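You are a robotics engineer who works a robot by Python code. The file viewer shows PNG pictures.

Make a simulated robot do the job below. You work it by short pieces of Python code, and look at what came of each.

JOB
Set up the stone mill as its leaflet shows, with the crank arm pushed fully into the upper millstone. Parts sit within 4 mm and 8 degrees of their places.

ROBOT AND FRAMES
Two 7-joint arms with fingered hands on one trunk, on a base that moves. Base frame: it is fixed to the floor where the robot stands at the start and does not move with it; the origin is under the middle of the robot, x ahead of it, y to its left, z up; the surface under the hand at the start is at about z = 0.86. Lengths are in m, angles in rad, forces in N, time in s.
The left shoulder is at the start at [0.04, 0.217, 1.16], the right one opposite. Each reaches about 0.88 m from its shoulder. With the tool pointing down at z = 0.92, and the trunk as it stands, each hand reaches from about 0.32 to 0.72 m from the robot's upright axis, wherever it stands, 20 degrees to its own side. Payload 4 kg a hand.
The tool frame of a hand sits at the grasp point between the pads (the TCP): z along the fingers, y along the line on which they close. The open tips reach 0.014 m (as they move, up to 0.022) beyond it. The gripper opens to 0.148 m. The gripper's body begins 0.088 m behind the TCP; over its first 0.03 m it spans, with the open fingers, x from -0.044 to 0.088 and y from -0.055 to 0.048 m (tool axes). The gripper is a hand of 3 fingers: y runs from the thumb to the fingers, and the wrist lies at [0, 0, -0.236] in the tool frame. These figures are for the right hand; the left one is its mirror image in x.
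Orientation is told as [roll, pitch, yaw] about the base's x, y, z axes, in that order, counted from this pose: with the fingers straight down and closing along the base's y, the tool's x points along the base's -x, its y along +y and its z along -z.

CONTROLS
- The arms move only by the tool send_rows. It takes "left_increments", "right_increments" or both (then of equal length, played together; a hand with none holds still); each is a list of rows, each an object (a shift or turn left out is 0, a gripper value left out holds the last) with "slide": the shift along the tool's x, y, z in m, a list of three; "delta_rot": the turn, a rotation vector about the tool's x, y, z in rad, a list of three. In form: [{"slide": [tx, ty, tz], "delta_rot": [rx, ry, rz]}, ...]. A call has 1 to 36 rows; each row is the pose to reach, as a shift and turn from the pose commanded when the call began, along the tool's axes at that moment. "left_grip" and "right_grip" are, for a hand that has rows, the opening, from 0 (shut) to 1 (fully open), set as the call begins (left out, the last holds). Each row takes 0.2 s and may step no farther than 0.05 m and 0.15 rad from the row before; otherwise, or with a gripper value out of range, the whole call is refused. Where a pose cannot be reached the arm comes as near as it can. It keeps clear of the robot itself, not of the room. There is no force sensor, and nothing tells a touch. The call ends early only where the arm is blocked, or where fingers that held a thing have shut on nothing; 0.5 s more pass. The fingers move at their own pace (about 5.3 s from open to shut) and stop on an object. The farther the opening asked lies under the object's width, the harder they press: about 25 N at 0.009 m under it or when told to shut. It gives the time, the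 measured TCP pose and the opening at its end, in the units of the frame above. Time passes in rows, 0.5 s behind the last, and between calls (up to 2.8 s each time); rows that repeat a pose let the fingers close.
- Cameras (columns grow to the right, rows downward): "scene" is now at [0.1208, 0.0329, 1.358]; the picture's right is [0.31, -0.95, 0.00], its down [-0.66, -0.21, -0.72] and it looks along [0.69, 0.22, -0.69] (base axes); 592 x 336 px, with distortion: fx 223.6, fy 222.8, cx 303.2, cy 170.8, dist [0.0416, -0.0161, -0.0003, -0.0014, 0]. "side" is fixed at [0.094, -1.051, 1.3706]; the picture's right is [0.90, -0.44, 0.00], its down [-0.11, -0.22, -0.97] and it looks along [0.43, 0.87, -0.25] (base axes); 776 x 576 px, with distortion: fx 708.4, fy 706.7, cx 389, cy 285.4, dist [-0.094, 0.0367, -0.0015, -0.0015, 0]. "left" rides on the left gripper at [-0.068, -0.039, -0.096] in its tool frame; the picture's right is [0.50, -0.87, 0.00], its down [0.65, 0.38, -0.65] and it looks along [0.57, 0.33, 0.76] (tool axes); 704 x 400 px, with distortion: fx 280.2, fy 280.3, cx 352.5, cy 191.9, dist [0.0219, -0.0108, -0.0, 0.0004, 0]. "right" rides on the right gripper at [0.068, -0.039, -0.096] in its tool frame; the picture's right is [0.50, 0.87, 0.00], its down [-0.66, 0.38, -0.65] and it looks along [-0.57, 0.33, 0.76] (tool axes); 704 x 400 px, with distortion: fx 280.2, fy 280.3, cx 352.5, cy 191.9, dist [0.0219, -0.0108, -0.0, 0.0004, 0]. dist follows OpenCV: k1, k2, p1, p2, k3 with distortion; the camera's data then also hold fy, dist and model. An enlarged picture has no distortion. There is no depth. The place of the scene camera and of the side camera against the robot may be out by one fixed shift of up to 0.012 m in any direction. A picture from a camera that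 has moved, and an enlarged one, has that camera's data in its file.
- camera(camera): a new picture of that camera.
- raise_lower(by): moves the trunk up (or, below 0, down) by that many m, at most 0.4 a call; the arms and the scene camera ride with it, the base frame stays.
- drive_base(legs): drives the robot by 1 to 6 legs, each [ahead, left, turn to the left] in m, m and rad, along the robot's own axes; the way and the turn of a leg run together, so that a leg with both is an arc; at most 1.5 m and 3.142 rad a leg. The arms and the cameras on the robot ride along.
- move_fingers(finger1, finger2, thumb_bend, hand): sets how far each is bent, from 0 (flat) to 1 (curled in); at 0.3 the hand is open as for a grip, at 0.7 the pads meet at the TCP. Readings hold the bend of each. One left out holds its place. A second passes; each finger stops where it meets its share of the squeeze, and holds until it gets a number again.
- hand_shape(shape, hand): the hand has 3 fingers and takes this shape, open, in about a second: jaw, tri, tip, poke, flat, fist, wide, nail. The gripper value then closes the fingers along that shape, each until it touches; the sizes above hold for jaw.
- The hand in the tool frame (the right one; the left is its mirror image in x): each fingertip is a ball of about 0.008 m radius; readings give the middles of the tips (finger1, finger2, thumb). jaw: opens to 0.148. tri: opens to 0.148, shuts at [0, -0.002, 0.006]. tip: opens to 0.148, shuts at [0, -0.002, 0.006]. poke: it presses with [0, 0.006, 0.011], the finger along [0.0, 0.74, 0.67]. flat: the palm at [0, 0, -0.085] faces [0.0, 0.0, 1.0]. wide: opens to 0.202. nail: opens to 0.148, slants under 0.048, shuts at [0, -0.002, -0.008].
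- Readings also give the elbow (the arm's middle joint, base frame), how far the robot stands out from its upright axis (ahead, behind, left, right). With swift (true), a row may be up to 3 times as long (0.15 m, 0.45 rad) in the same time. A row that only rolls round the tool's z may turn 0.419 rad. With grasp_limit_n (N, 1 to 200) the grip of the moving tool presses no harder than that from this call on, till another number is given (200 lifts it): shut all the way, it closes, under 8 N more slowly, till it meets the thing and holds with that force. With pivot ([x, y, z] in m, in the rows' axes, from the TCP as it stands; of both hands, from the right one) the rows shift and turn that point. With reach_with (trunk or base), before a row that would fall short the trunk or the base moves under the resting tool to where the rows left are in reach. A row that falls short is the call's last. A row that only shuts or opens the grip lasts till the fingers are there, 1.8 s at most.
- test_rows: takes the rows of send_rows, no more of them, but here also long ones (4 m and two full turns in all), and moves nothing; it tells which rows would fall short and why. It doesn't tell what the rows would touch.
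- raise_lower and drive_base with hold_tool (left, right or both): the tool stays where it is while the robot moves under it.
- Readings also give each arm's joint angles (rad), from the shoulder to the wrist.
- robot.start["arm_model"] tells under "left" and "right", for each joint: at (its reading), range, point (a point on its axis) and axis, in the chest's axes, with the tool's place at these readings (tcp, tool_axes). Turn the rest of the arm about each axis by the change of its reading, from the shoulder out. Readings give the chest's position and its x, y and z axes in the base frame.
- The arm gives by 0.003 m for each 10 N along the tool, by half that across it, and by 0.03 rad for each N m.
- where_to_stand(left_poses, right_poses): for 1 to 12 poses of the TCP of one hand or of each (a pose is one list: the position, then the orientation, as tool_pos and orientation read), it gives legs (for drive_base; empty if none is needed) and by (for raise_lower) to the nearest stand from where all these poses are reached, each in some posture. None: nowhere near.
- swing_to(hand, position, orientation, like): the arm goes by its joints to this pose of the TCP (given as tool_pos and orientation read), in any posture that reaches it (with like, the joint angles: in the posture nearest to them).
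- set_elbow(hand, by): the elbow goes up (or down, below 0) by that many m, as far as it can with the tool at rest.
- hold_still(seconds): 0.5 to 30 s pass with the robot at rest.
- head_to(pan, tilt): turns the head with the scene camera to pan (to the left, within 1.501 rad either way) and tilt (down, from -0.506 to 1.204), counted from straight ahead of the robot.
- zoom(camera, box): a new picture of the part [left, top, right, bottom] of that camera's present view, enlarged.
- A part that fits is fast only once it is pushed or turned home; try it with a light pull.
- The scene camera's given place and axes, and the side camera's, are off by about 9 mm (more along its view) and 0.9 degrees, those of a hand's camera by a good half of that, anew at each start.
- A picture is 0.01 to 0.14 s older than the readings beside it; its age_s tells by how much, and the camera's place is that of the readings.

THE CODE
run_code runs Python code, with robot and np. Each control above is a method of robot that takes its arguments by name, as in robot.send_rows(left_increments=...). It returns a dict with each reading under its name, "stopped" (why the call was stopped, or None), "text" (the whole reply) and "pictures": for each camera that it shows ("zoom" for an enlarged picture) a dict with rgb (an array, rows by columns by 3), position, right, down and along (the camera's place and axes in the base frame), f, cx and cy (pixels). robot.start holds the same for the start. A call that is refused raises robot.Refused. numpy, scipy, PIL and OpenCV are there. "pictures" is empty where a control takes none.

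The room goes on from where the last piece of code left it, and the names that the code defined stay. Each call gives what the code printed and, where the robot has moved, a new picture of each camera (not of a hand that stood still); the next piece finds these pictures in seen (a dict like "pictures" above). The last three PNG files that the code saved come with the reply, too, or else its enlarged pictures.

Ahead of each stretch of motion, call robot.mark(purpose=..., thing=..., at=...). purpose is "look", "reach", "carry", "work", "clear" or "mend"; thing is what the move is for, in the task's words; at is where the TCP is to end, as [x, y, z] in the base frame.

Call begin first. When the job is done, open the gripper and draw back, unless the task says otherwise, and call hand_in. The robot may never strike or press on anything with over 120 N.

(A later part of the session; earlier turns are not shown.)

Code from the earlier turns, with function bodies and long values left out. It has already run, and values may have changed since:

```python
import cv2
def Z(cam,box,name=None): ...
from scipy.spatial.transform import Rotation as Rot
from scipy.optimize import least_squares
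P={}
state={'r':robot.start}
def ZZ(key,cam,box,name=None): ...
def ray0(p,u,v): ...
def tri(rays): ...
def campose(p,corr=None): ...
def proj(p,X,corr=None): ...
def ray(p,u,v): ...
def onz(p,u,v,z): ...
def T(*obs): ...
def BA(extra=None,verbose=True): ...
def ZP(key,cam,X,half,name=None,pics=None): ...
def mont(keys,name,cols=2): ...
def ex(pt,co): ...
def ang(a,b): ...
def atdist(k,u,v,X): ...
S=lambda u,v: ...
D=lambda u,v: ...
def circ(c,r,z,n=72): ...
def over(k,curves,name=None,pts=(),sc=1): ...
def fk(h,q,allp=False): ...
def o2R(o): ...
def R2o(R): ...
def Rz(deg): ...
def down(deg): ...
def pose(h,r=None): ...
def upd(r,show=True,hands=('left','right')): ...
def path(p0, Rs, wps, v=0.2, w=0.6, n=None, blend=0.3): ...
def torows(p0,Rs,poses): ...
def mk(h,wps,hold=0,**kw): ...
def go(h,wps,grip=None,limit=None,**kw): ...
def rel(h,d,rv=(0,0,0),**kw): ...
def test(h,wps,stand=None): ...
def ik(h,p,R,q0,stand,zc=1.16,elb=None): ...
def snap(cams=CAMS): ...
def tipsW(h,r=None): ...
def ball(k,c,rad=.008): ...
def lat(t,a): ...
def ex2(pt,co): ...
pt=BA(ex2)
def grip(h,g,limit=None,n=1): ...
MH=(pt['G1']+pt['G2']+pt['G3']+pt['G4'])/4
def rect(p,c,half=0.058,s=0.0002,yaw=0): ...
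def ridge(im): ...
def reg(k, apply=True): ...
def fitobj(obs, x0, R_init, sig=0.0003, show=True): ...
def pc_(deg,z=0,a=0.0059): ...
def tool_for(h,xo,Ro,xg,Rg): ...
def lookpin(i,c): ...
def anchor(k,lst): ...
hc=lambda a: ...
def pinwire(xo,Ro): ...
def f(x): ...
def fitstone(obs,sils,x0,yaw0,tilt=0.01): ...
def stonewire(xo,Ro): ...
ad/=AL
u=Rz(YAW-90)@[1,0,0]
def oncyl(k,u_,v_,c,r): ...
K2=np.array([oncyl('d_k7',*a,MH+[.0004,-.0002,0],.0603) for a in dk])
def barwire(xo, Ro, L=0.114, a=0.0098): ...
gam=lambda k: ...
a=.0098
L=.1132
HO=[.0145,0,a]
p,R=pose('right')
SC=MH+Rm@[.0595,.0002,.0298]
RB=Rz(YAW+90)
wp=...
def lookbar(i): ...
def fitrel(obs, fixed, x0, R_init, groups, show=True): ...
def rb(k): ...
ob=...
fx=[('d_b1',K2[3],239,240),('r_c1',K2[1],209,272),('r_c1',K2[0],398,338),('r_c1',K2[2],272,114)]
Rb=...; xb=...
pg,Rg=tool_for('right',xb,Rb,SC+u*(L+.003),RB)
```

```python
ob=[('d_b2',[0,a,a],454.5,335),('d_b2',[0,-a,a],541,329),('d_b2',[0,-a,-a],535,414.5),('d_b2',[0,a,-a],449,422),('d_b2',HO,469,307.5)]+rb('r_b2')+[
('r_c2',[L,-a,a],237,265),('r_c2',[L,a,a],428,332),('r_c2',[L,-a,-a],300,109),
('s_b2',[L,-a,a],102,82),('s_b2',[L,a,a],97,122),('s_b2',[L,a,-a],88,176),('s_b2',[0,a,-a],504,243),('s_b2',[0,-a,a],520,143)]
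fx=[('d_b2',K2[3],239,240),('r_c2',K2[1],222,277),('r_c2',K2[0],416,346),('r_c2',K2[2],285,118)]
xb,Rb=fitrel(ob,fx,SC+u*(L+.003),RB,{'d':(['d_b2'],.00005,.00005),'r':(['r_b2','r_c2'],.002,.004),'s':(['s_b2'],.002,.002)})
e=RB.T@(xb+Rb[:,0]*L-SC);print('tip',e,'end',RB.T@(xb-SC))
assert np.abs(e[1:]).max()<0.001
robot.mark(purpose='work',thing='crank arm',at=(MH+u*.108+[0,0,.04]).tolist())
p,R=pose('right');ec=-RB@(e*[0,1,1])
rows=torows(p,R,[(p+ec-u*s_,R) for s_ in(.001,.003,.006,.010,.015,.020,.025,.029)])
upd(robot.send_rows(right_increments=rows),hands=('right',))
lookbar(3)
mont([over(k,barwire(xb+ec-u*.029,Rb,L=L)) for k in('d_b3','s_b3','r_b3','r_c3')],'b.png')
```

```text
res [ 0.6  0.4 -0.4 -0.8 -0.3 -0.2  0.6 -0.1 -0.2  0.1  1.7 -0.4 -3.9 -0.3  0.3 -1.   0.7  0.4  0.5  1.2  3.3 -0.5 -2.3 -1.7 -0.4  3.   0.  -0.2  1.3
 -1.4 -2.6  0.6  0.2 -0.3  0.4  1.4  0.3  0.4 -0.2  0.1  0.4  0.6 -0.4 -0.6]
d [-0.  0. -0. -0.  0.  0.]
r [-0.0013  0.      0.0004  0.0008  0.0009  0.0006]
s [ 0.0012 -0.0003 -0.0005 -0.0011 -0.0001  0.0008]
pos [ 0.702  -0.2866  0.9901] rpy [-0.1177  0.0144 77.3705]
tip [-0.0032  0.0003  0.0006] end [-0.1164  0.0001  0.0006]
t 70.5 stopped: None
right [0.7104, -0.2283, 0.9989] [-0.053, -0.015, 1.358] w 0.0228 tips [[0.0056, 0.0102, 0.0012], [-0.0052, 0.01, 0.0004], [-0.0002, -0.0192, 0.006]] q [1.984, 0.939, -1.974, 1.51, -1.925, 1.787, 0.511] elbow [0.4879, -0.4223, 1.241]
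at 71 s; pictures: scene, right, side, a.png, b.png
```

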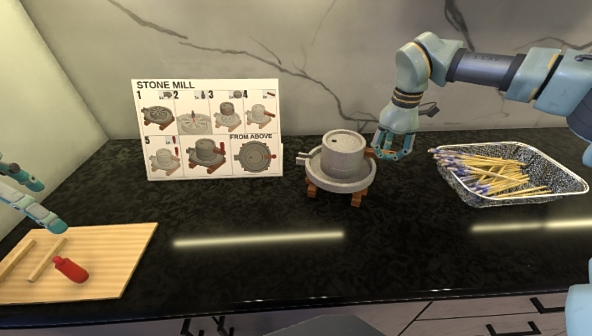

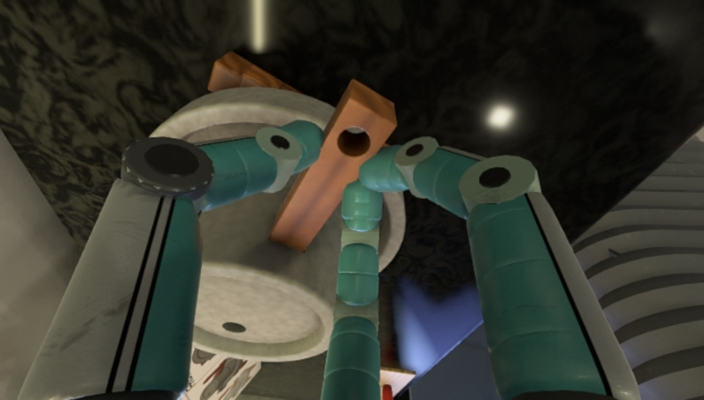

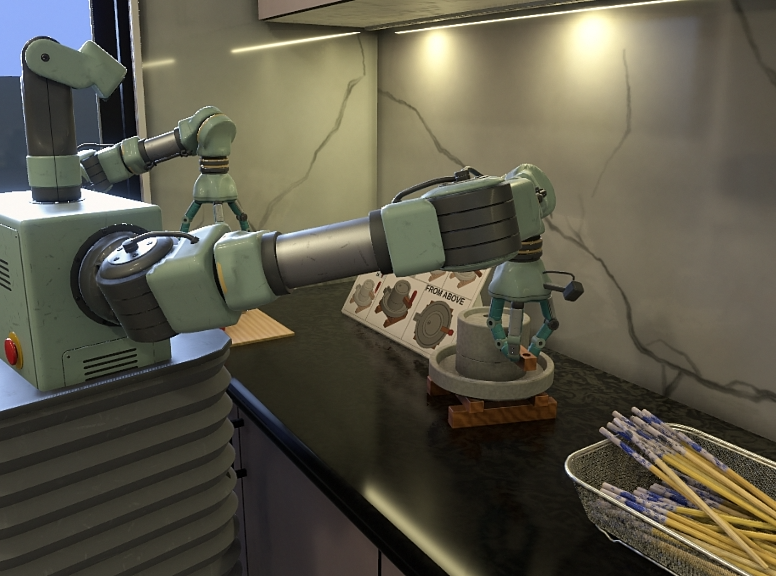

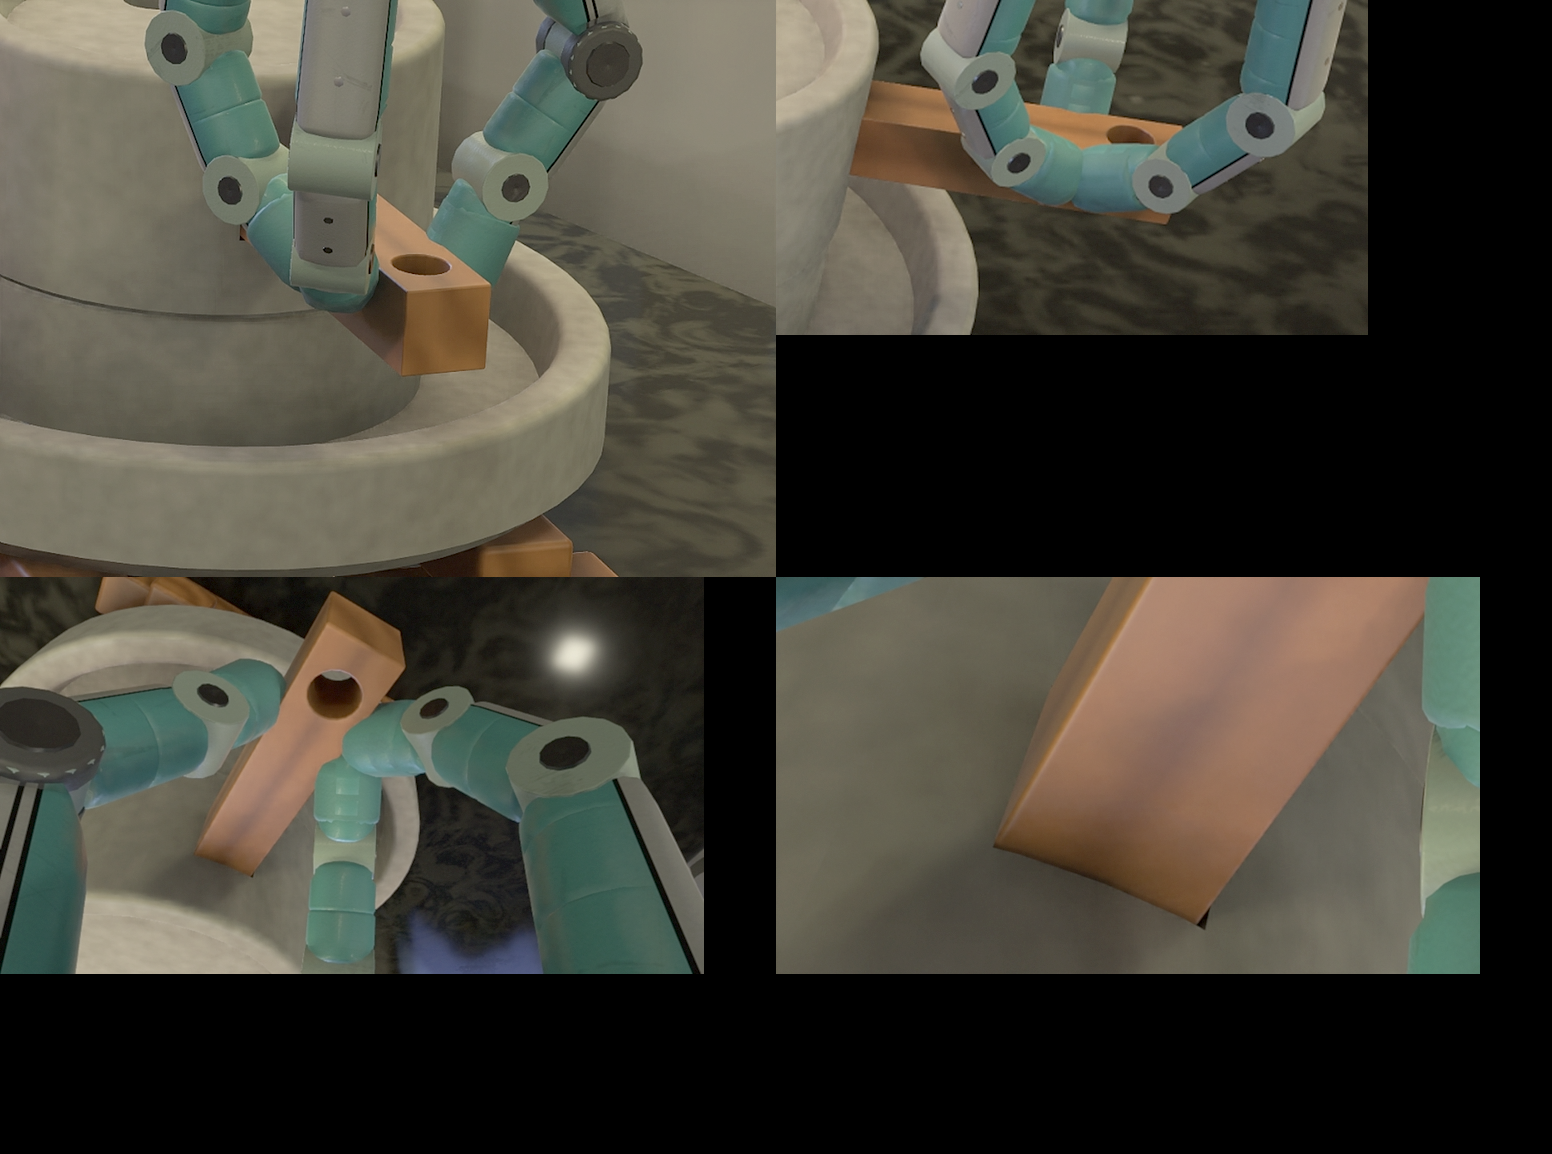

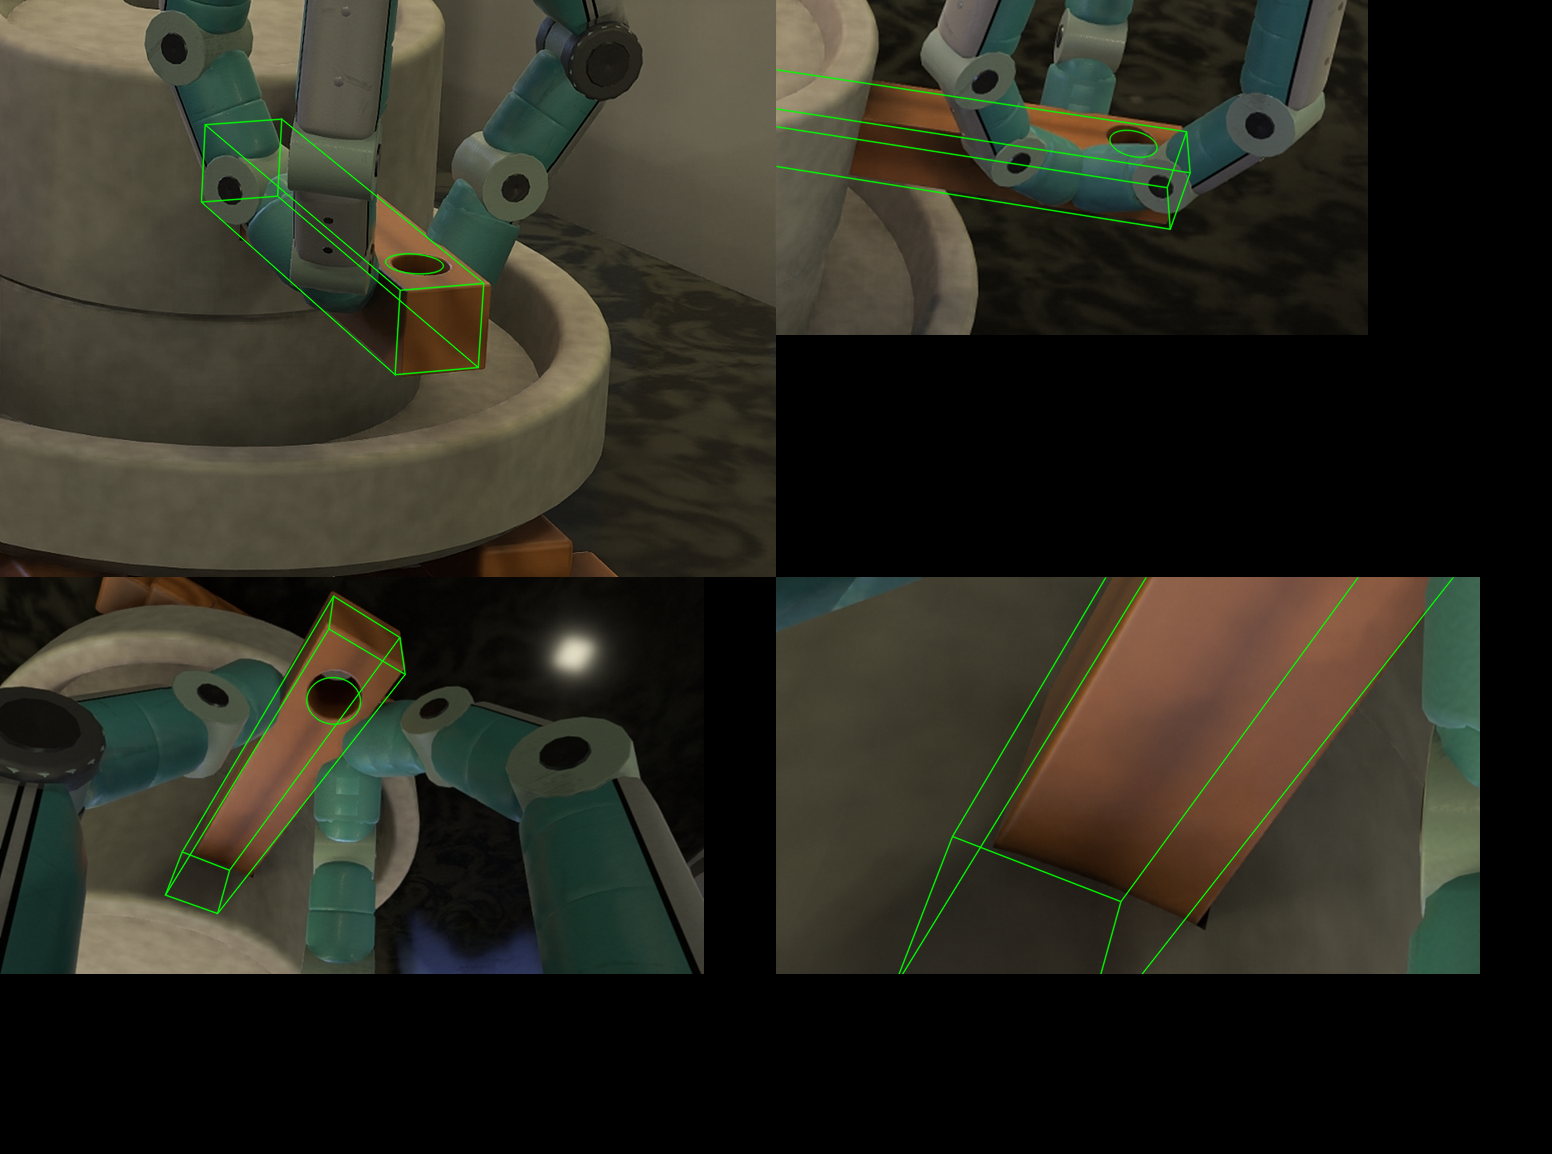

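```python
p,R=pose('right');ec=RB[:,1]*.0008
rows=torows(p,R,[(p+ec-u*s_,R) for s_ in(.002,.005,.008,.010,.0115)])
upd(robot.send_rows(right_increments=rows),hands=('right',))
lookbar(4)
def track(k0,k1,box):
    g0=P[k0]['rgb'].astype(np.float32);g1=P[k1]['rgb'].astype(np.float32)
    t=g0[box[1]:box[3],box[0]:box[2]];c=cv2.matchTemplate(g1,t,cv2.TM_CCOEFF_NORMED);j,i=np.unravel_index(c.argmax(),c.shape)
    if not(0<i<c.shape[1]-1 and 0<j<c.shape[0]-1): return (i-box[0],j-box[1],c.max())
    di=.5*(c[j,i-1]-c[j,i+1])/(c[j,i-1]-2*c[j,i]+c[j,i+1]);dj=.5*(c[j-1,i]-c[j+1,i])/(c[j-1,i]-2*c[j,i]+c[j+1,i])
    return np.round([i+di-box[0],j+dj-box[1],c.max()],2)
print('end',track('d_b3','d_b4',(395,250,485,365)),'per mm',proj(P['d_b3'],SC+u*.079)-proj(P['d_b3'],SC+u*.08))
print('in hand',track('r_b3','r_b4',(305,30,400,140)))
ZZ('d_mill2','side',[415,320,565,435]);print('mill',track('d_mill','d_mill2',(160,400,400,550)))
```

```text
t 71.8 stopped: None
right [0.7116, -0.2204, 0.9982] [-0.053, -0.015, 1.356] w 0.0228 tips [[0.0061, 0.0106, 0.0016], [-0.0052, 0.01, 0.0004], [-0.0002, -0.0192, 0.006]] q [1.974, 0.916, -1.965, 1.503, -1.922, 1.784, 0.529] elbow [0.4917, -0.4162, 1.2415]
end [-22.01 -10.88   0.99] per mm [-1.8929 -1.6182]
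in hand [ 0.91 -0.37  0.94]
mill [ 0.01 -0.01  0.98]
at 72 s; pictures: scene, right, side, a.png
```

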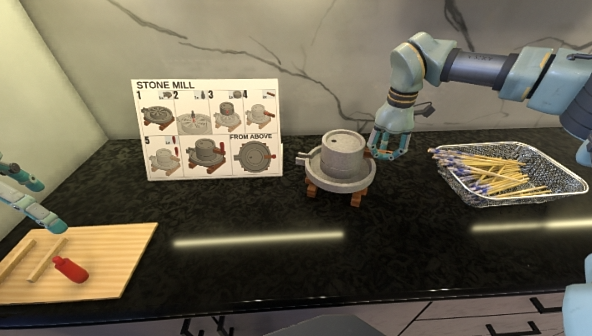

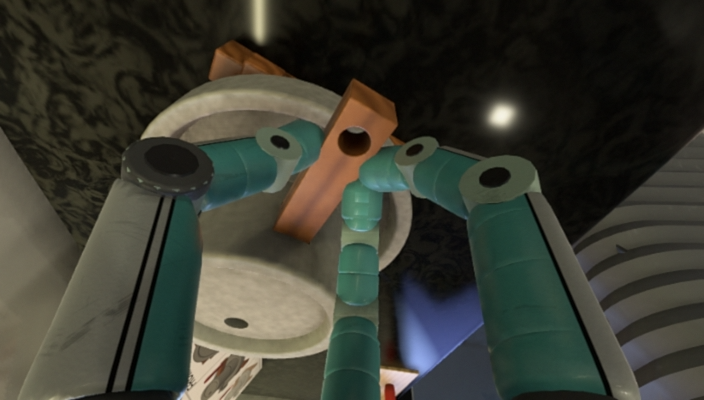

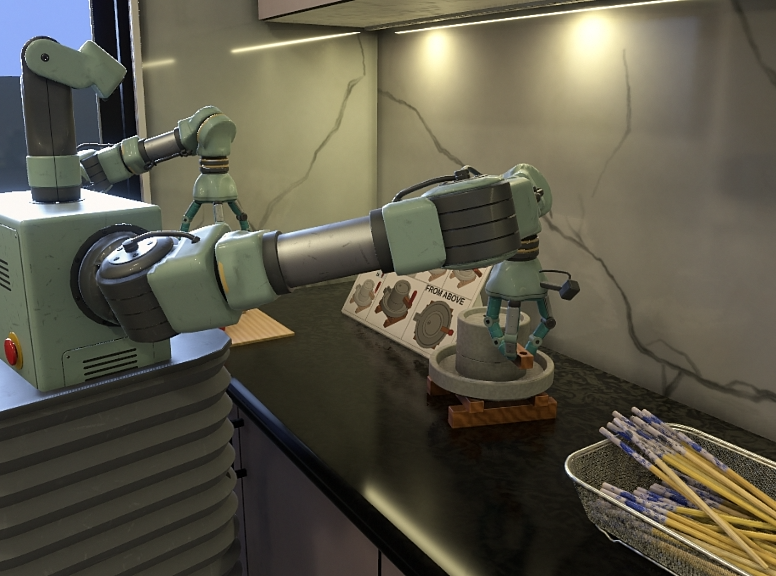

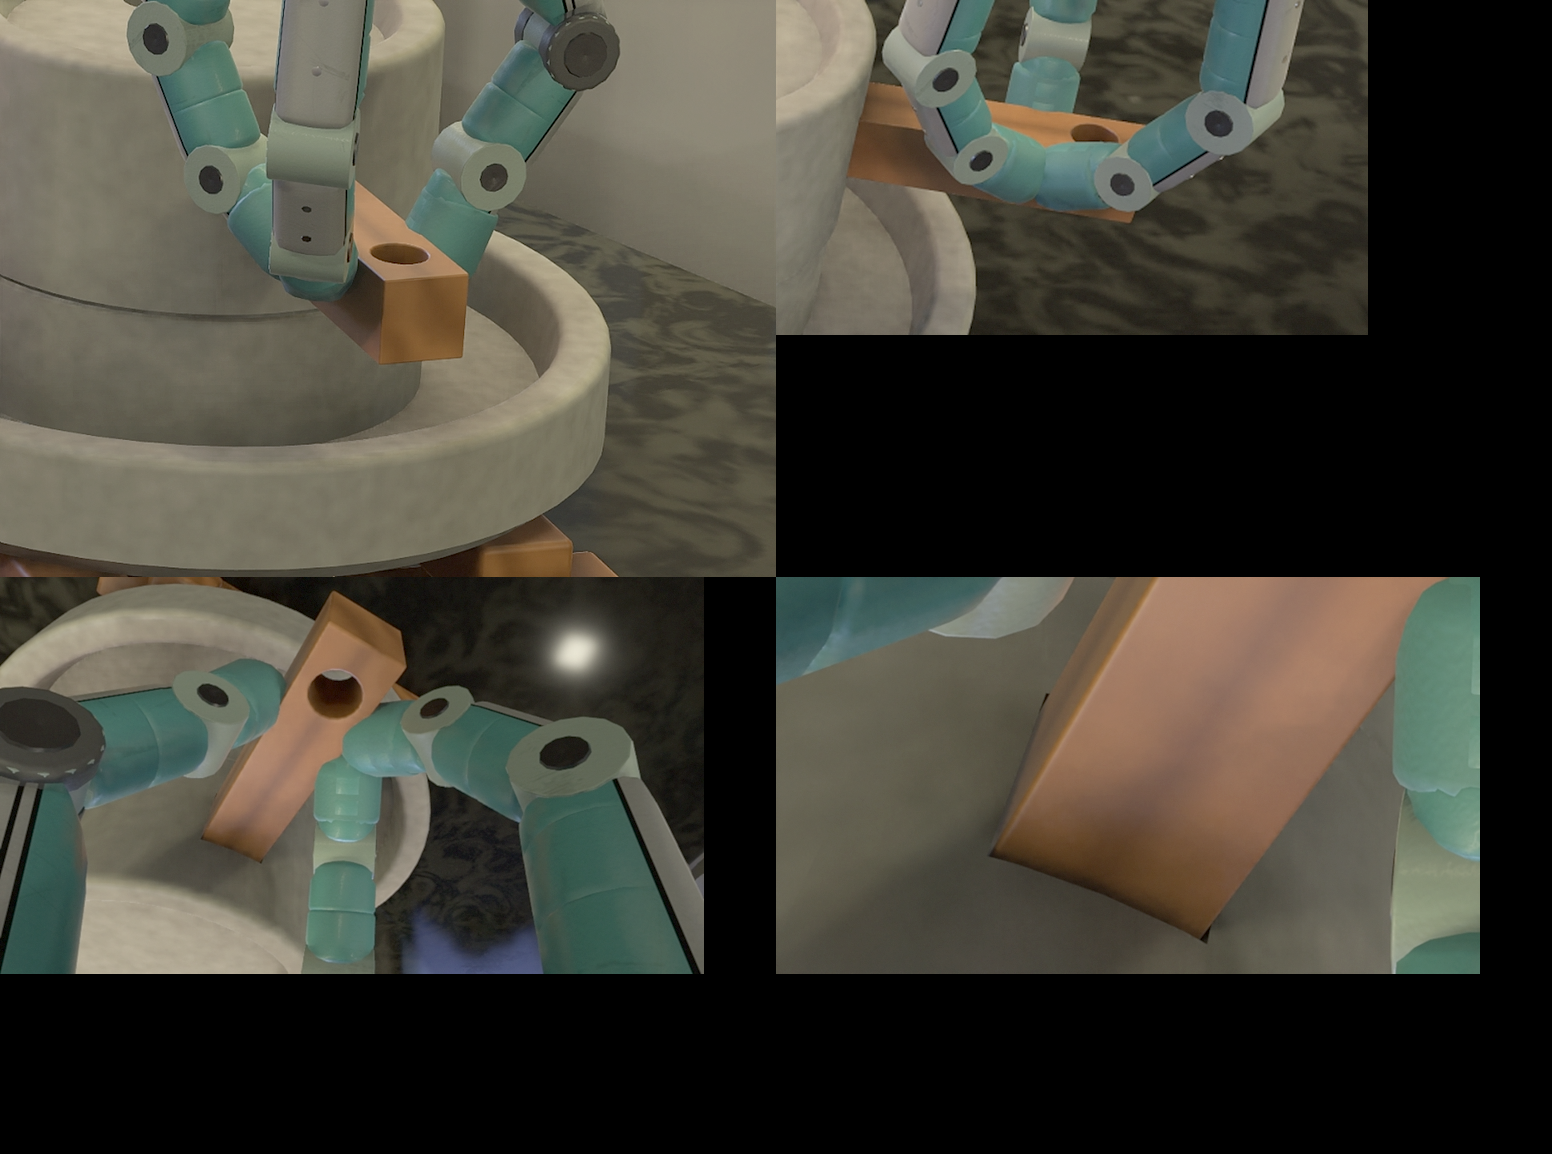

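```python
def rb2(k,du=0,dv=0): return [(k,[0,-a,-a],332.5+du,13.5+dv),(k,[0,a,-a],401+du,55+dv),(k,[0,a,a],406.5+du,90+dv),(k,HO,335+du,117.5+dv)]
ob=[('d_b4',[0,a,a],385,281),('d_b4',[0,-a,a],468,275),('d_b4',[0,-a,-a],463,357),('d_b4',[0,a,-a],380,364),('d_b4',HO,399,254)]+rb2('r_b4')+[('s_b4',[0,a,-a],356,222)]
fx=[('r_c4',K2[1],213,278),('r_c4',K2[0],431,366),('r_c4',K2[2],269,116)]
xb,Rb=fitrel(ob,fx,SC+u*.079,RB,{'d':(['d_b4'],.0005,.00005),'r':(['r_b4','r_c4'],.002,.002),'s':(['s_b4'],.002,.002)})
print('end rel. mouth',RB.T@(xb-SC))
# bar's full length, from the first pictures
print(onz('s_arm',123,144,.8782),onz('s_arm',127,145,.879),onz('s_arm',461,197,.879))
print((onz('s_arm',123,144,.8782)-onz('s_arm',461,197,.879))@ad,(onz('r_arm',575,264,.8782)-onz('r_arm',181,119,.879))@ad)
print('stone shift',track('d_b3','d_b4',(5,60,110,200)))
```

```text
res [ 0.2  0.1  0.1 -0.9 -0.6  0.1 -0.1  0.4  0.5  0.1  1.3  0.1 -1.  -0.4 -0.2 -0.3  0.1  0.6 -0.   0.1 -0.8  0.1  0.   0.1  0.7 -0.2]
d [-0.0001  0.0001 -0.0001 -0.      0.      0.    ]
r [-0.0019  0.0005 -0.0005  0.0001 -0.0002  0.0004]
s [ 0.0003 -0.      0.0004 -0.0001 -0.0003  0.    ]
pos [ 0.7113 -0.2498  0.9884] rpy [-0.2706 -0.7797 77.415 ]
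end rel. mouth [-0.0785 -0.0008 -0.0012]
[0.5809 0.2763 0.8782] [0.5801 0.2744 0.879 ] [0.592  0.1614 0.879 ]
0.11538520905256973 0.11470075527950066
stone shift [-0.34 -0.89  0.97]
at 72 s; pictures: none, as the robot has not moved
```

```python
p,R=pose('right')
rows=torows(p,R,[(p+u*s_,R) for s_ in(.002,.004,.005)])
upd(robot.send_rows(right_increments=rows),hands=('right',))
lookbar(5)
print('end',track('d_b4','d_b5',(375,240,465,355)),'scene',track('s_b4','s_b5',(290,110,360,145)), 'scene stone',track('s_b4','s_b5',(20,20,110,80)))
print('in hand',track('r_b4','r_b5',(305,30,400,140)),'mouth in hand cam',track('r_b4','r_b5',(195,245,280,295)))
print('stone shift',track('d_b4','d_b5',(5,60,110,200)))
```

```text
t 72.8 stopped: None
right [0.7114, -0.2222, 0.998] [-0.06, -0.017, 1.356] w 0.0228 tips [[0.0049, 0.0101, 0.0015], [-0.0052, 0.01, 0.0004], [0.0002, -0.0193, 0.0052]] q [1.977, 0.929, -1.965, 1.52, -1.929, 1.778, 0.538] elbow [0.4892, -0.4183, 1.2418]
end [0.92 2.66 0.99] scene [10.03  2.72  0.98] scene stone [4.12 0.79 0.97]
in hand [-0.21  0.4   0.98] mouth in hand cam [-2.33  2.27  0.98]
stone shift [0.07 0.03 0.98]
at 73 s; pictures: scene, side, a.png
```

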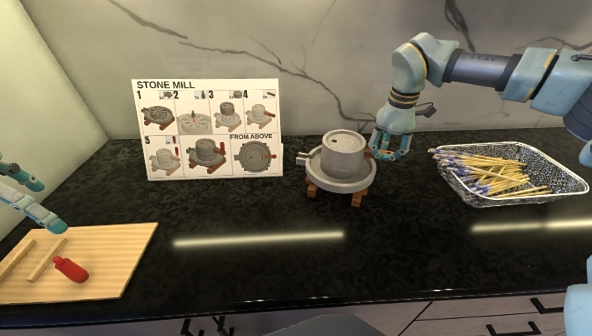

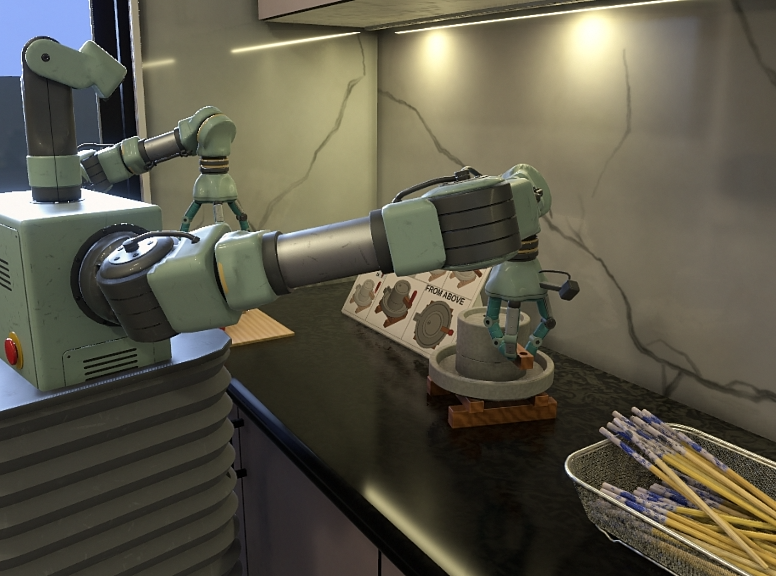

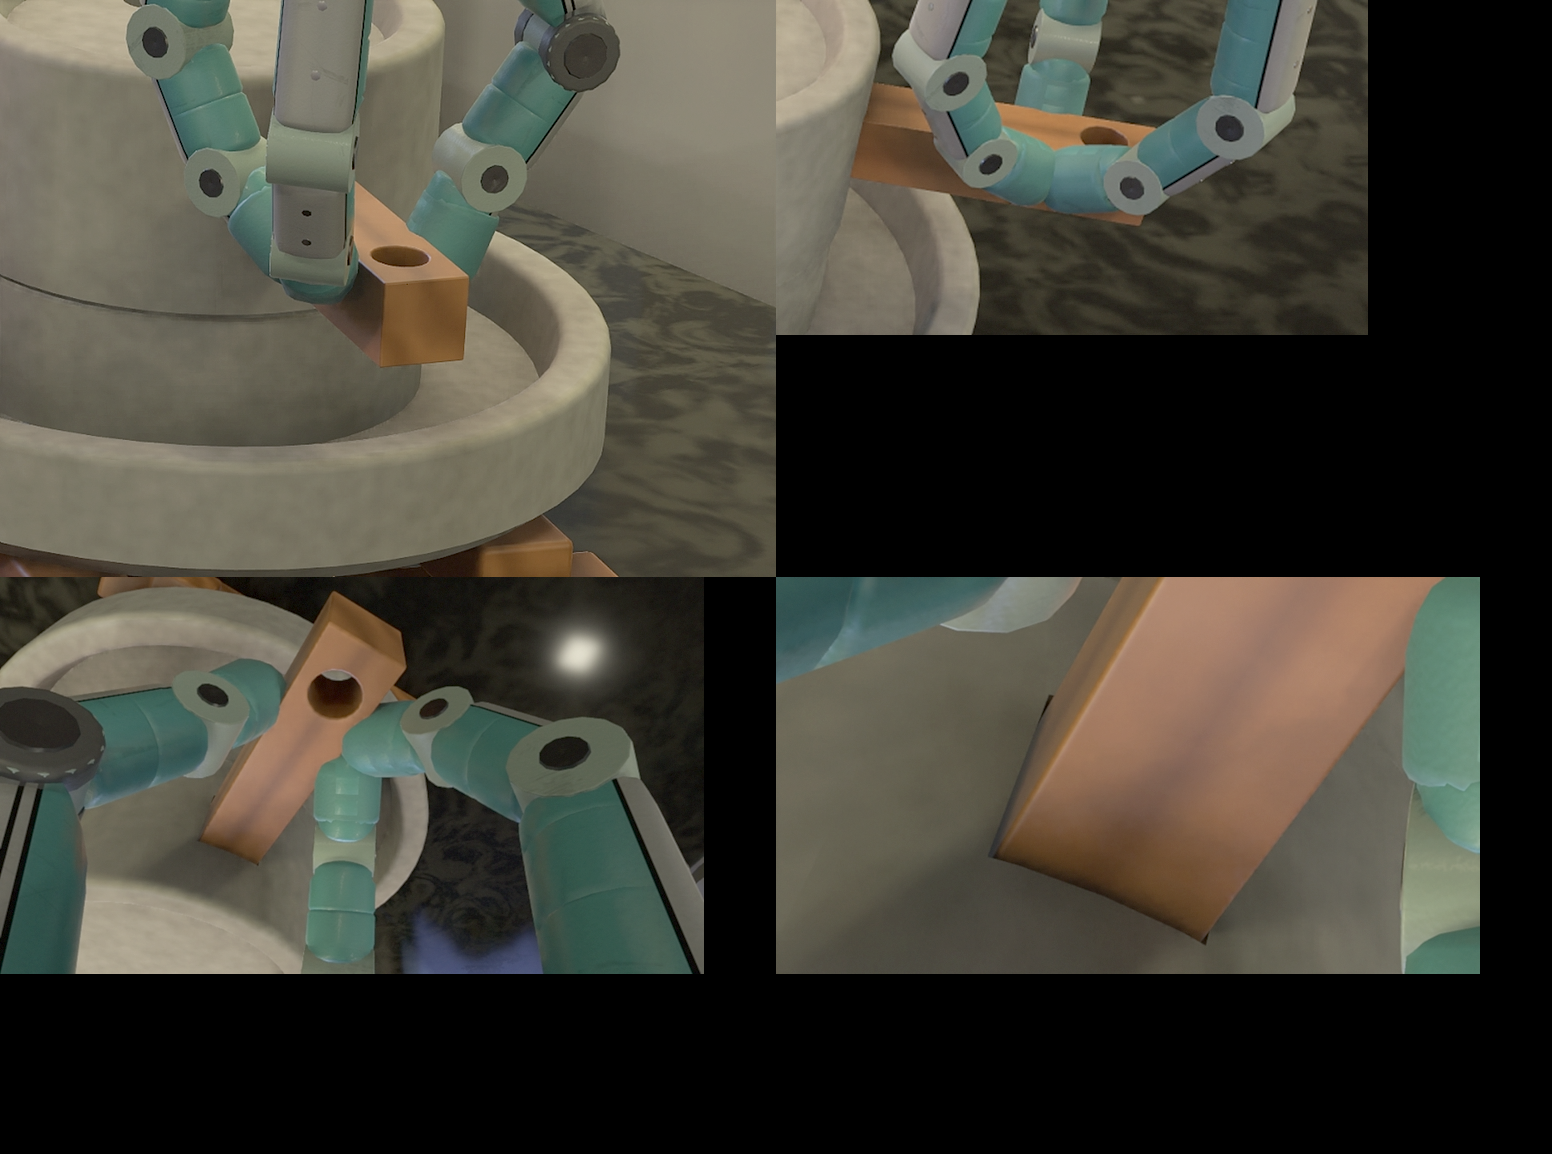

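```python
p,R=pose('right');ec=np.array([0,0,.0007])
rows=torows(p,R,[(p+ec+u*s_,R) for s_ in(.004,.009,.011,.008,.003,-.001,-.004,-.006,-.007)])
upd(robot.send_rows(right_increments=rows),hands=('right',))
lookbar(6)
def cmpbar(i,j):
    print('end',track(f'd_b{i}',f'd_b{j}',(375,240,465,355)),'scene',track(f's_b{i}',f's_b{j}',(290,110,360,145)), 'scene stone',track(f's_b{i}',f's_b{j}',(20,20,110,80)))
    print('in hand',track(f'r_b{i}',f'r_b{j}',(305,30,400,140)),'mouth in hand cam',track(f'r_b{i}',f'r_b{j}',(195,245,280,295)))
    print('stone shift',track(f'd_b{i}',f'd_b{j}',(5,60,110,200)))
    ZZ('d_mill2','side',[415,320,565,435]);print('mill',track('d_mill','d_mill2',(160,400,400,550)))
cmpbar(4,6)
```

```text
t 74.8 stopped: None
right [0.712, -0.2208, 0.9972] [-0.057, -0.016, 1.351] w 0.0228 tips [[0.0063, 0.0098, 0.0008], [-0.0052, 0.01, 0.0004], [0.0002, -0.0193, 0.0052]] q [1.972, 0.915, -1.962, 1.504, -1.929, 1.784, 0.541] elbow [0.4932, -0.4134, 1.2447]
end [-0.05 -2.36  0.99] scene [-7.61 -2.46  0.97] scene stone [-8.28 -2.12  0.98]
in hand [ 0.3  -1.26  0.98] mouth in hand cam [ 0.96 -0.62  0.99]
stone shift [ 0.08 -1.3   0.97]
mill [ 0.01 -0.01  0.99]
at 75 s; pictures: scene, right, side, a.png
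```

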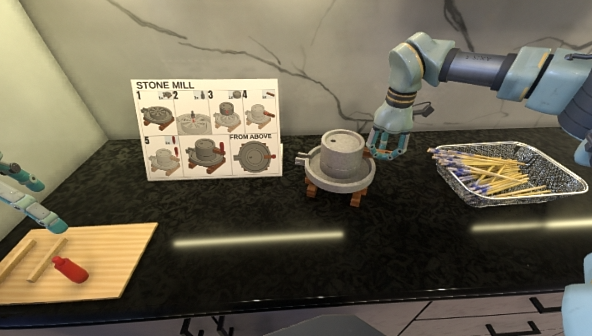

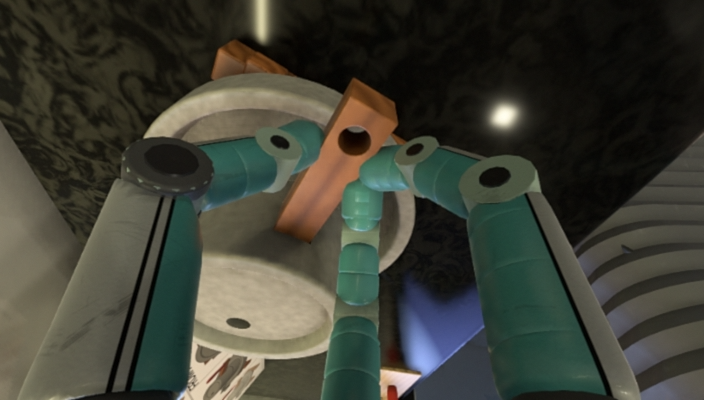

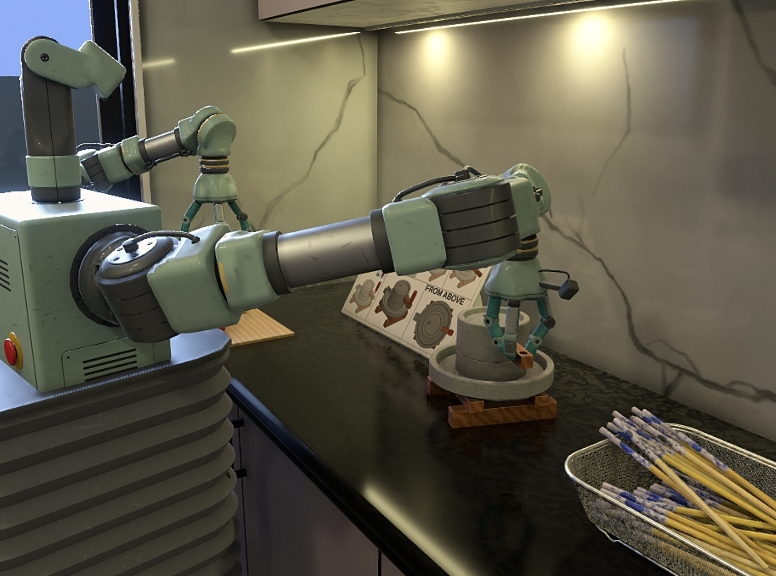

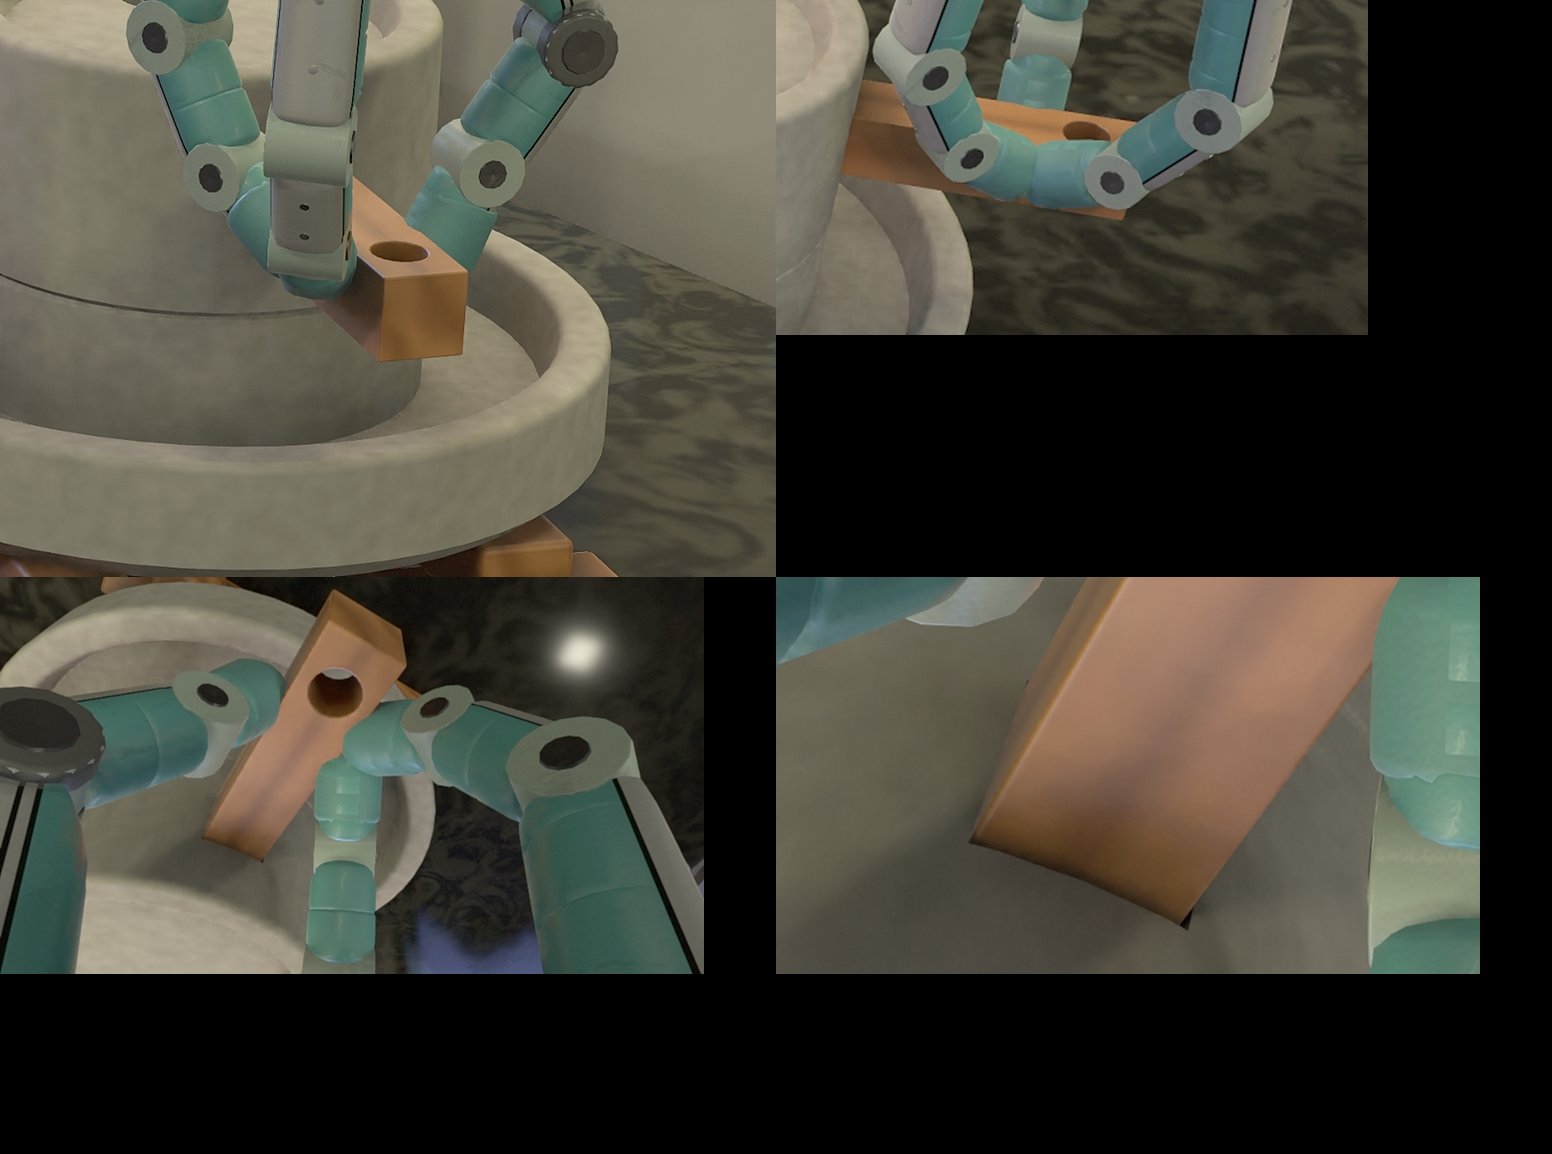

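```python
p,R=pose('right')
rows=torows(p,R,[(p+u*s_,R) for s_ in(.0025,.0047)])
upd(robot.send_rows(right_increments=rows),hands=('right',))
robot.mark(purpose='clear',thing='crank arm',at=(p+[0,0,.05]).tolist())
grip('right',0.36)
lookbar(7);cmpbar(4,7)
HD=18.9;fw=Rz(HD)[:,0];lf=Rz(HD)[:,1]
H=np.array([.47,.12,1.12])
pl,Rl=pose('left');yl=np.degrees(state['r']['left_orientation'][2])
RLh=Rot.from_rotvec(-fw*np.pi/2).as_matrix()@down(yl);RRh=Rot.from_rotvec(fw*np.pi/2).as_matrix()@down(77.3)
print(RLh[:,2],RRh[:,2],lf)
HP=pt['han']
test('left',[([HP[0],HP[1],.93],down(yl)),([HP[0],HP[1],1.0],down(yl)),(H+lf*.025,RLh),(H+lf*.10,RLh)])
test('right',[(p+[0,0,.05],R),(H-lf*.10,RRh),(H-lf*.025,RRh),(H-lf*.08,RRh),(MH+u*.1235+[0,0,.16],down(77.3)),(MH+u*.1235+[0,0,.09],down(77.3))])
```

```text
t 75.9 stopped: None
right [0.7129, -0.2182, 0.9983] [-0.059, -0.018, 1.356] w 0.0227 tips [[0.0046, 0.0093, 0.0015], [-0.0052, 0.01, 0.0004], [0.0002, -0.0193, 0.0052]] q [1.976, 0.922, -1.962, 1.515, -1.929, 1.782, 0.539] elbow [0.495, -0.4154, 1.2422]
t 77.5 stopped: None
right [0.711, -0.2192, 0.9993] [-0.059, -0.018, 1.356] w 0.0517 tips [[0.0286, 0.0176, 0.0064], [-0.0287, 0.0171, 0.0056], [-0.0005, -0.0341, 0.0059]] q [1.976, 0.922, -1.962, 1.515, -1.929, 1.782, 0.538] elbow [0.491, -0.4155, 1.2396]
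end [-1.01  1.23  0.93] scene [-1.7   1.11  0.86] scene stone (np.int64(40), np.int64(255), np.float32(0.8407854))
in hand [-2.29 -3.11  0.94] mouth in hand cam [-1.95 -3.19  0.78]
stone shift [-1.18 -3.    0.93]
mill [ 0.01 -0.01  0.98]
[ 0.3239 -0.9461 -0.    ] [-0.3239  0.9461 -0.    ] [-0.3239  0.9461  0.    ]
every row is in reach
left fingertips at the last pose, as now bent (base frame): [[0.396, 0.196, 1.055], [0.407, 0.2, 1.193], [0.515, 0.237, 1.114]]
every row is in reach
right fingertips at the last pose, as now bent (base frame): [[0.691, -0.26, 1.044], [0.704, -0.204, 1.044], [0.747, -0.243, 1.044]]
at 78 s; pictures: scene, right, side, a.png
```

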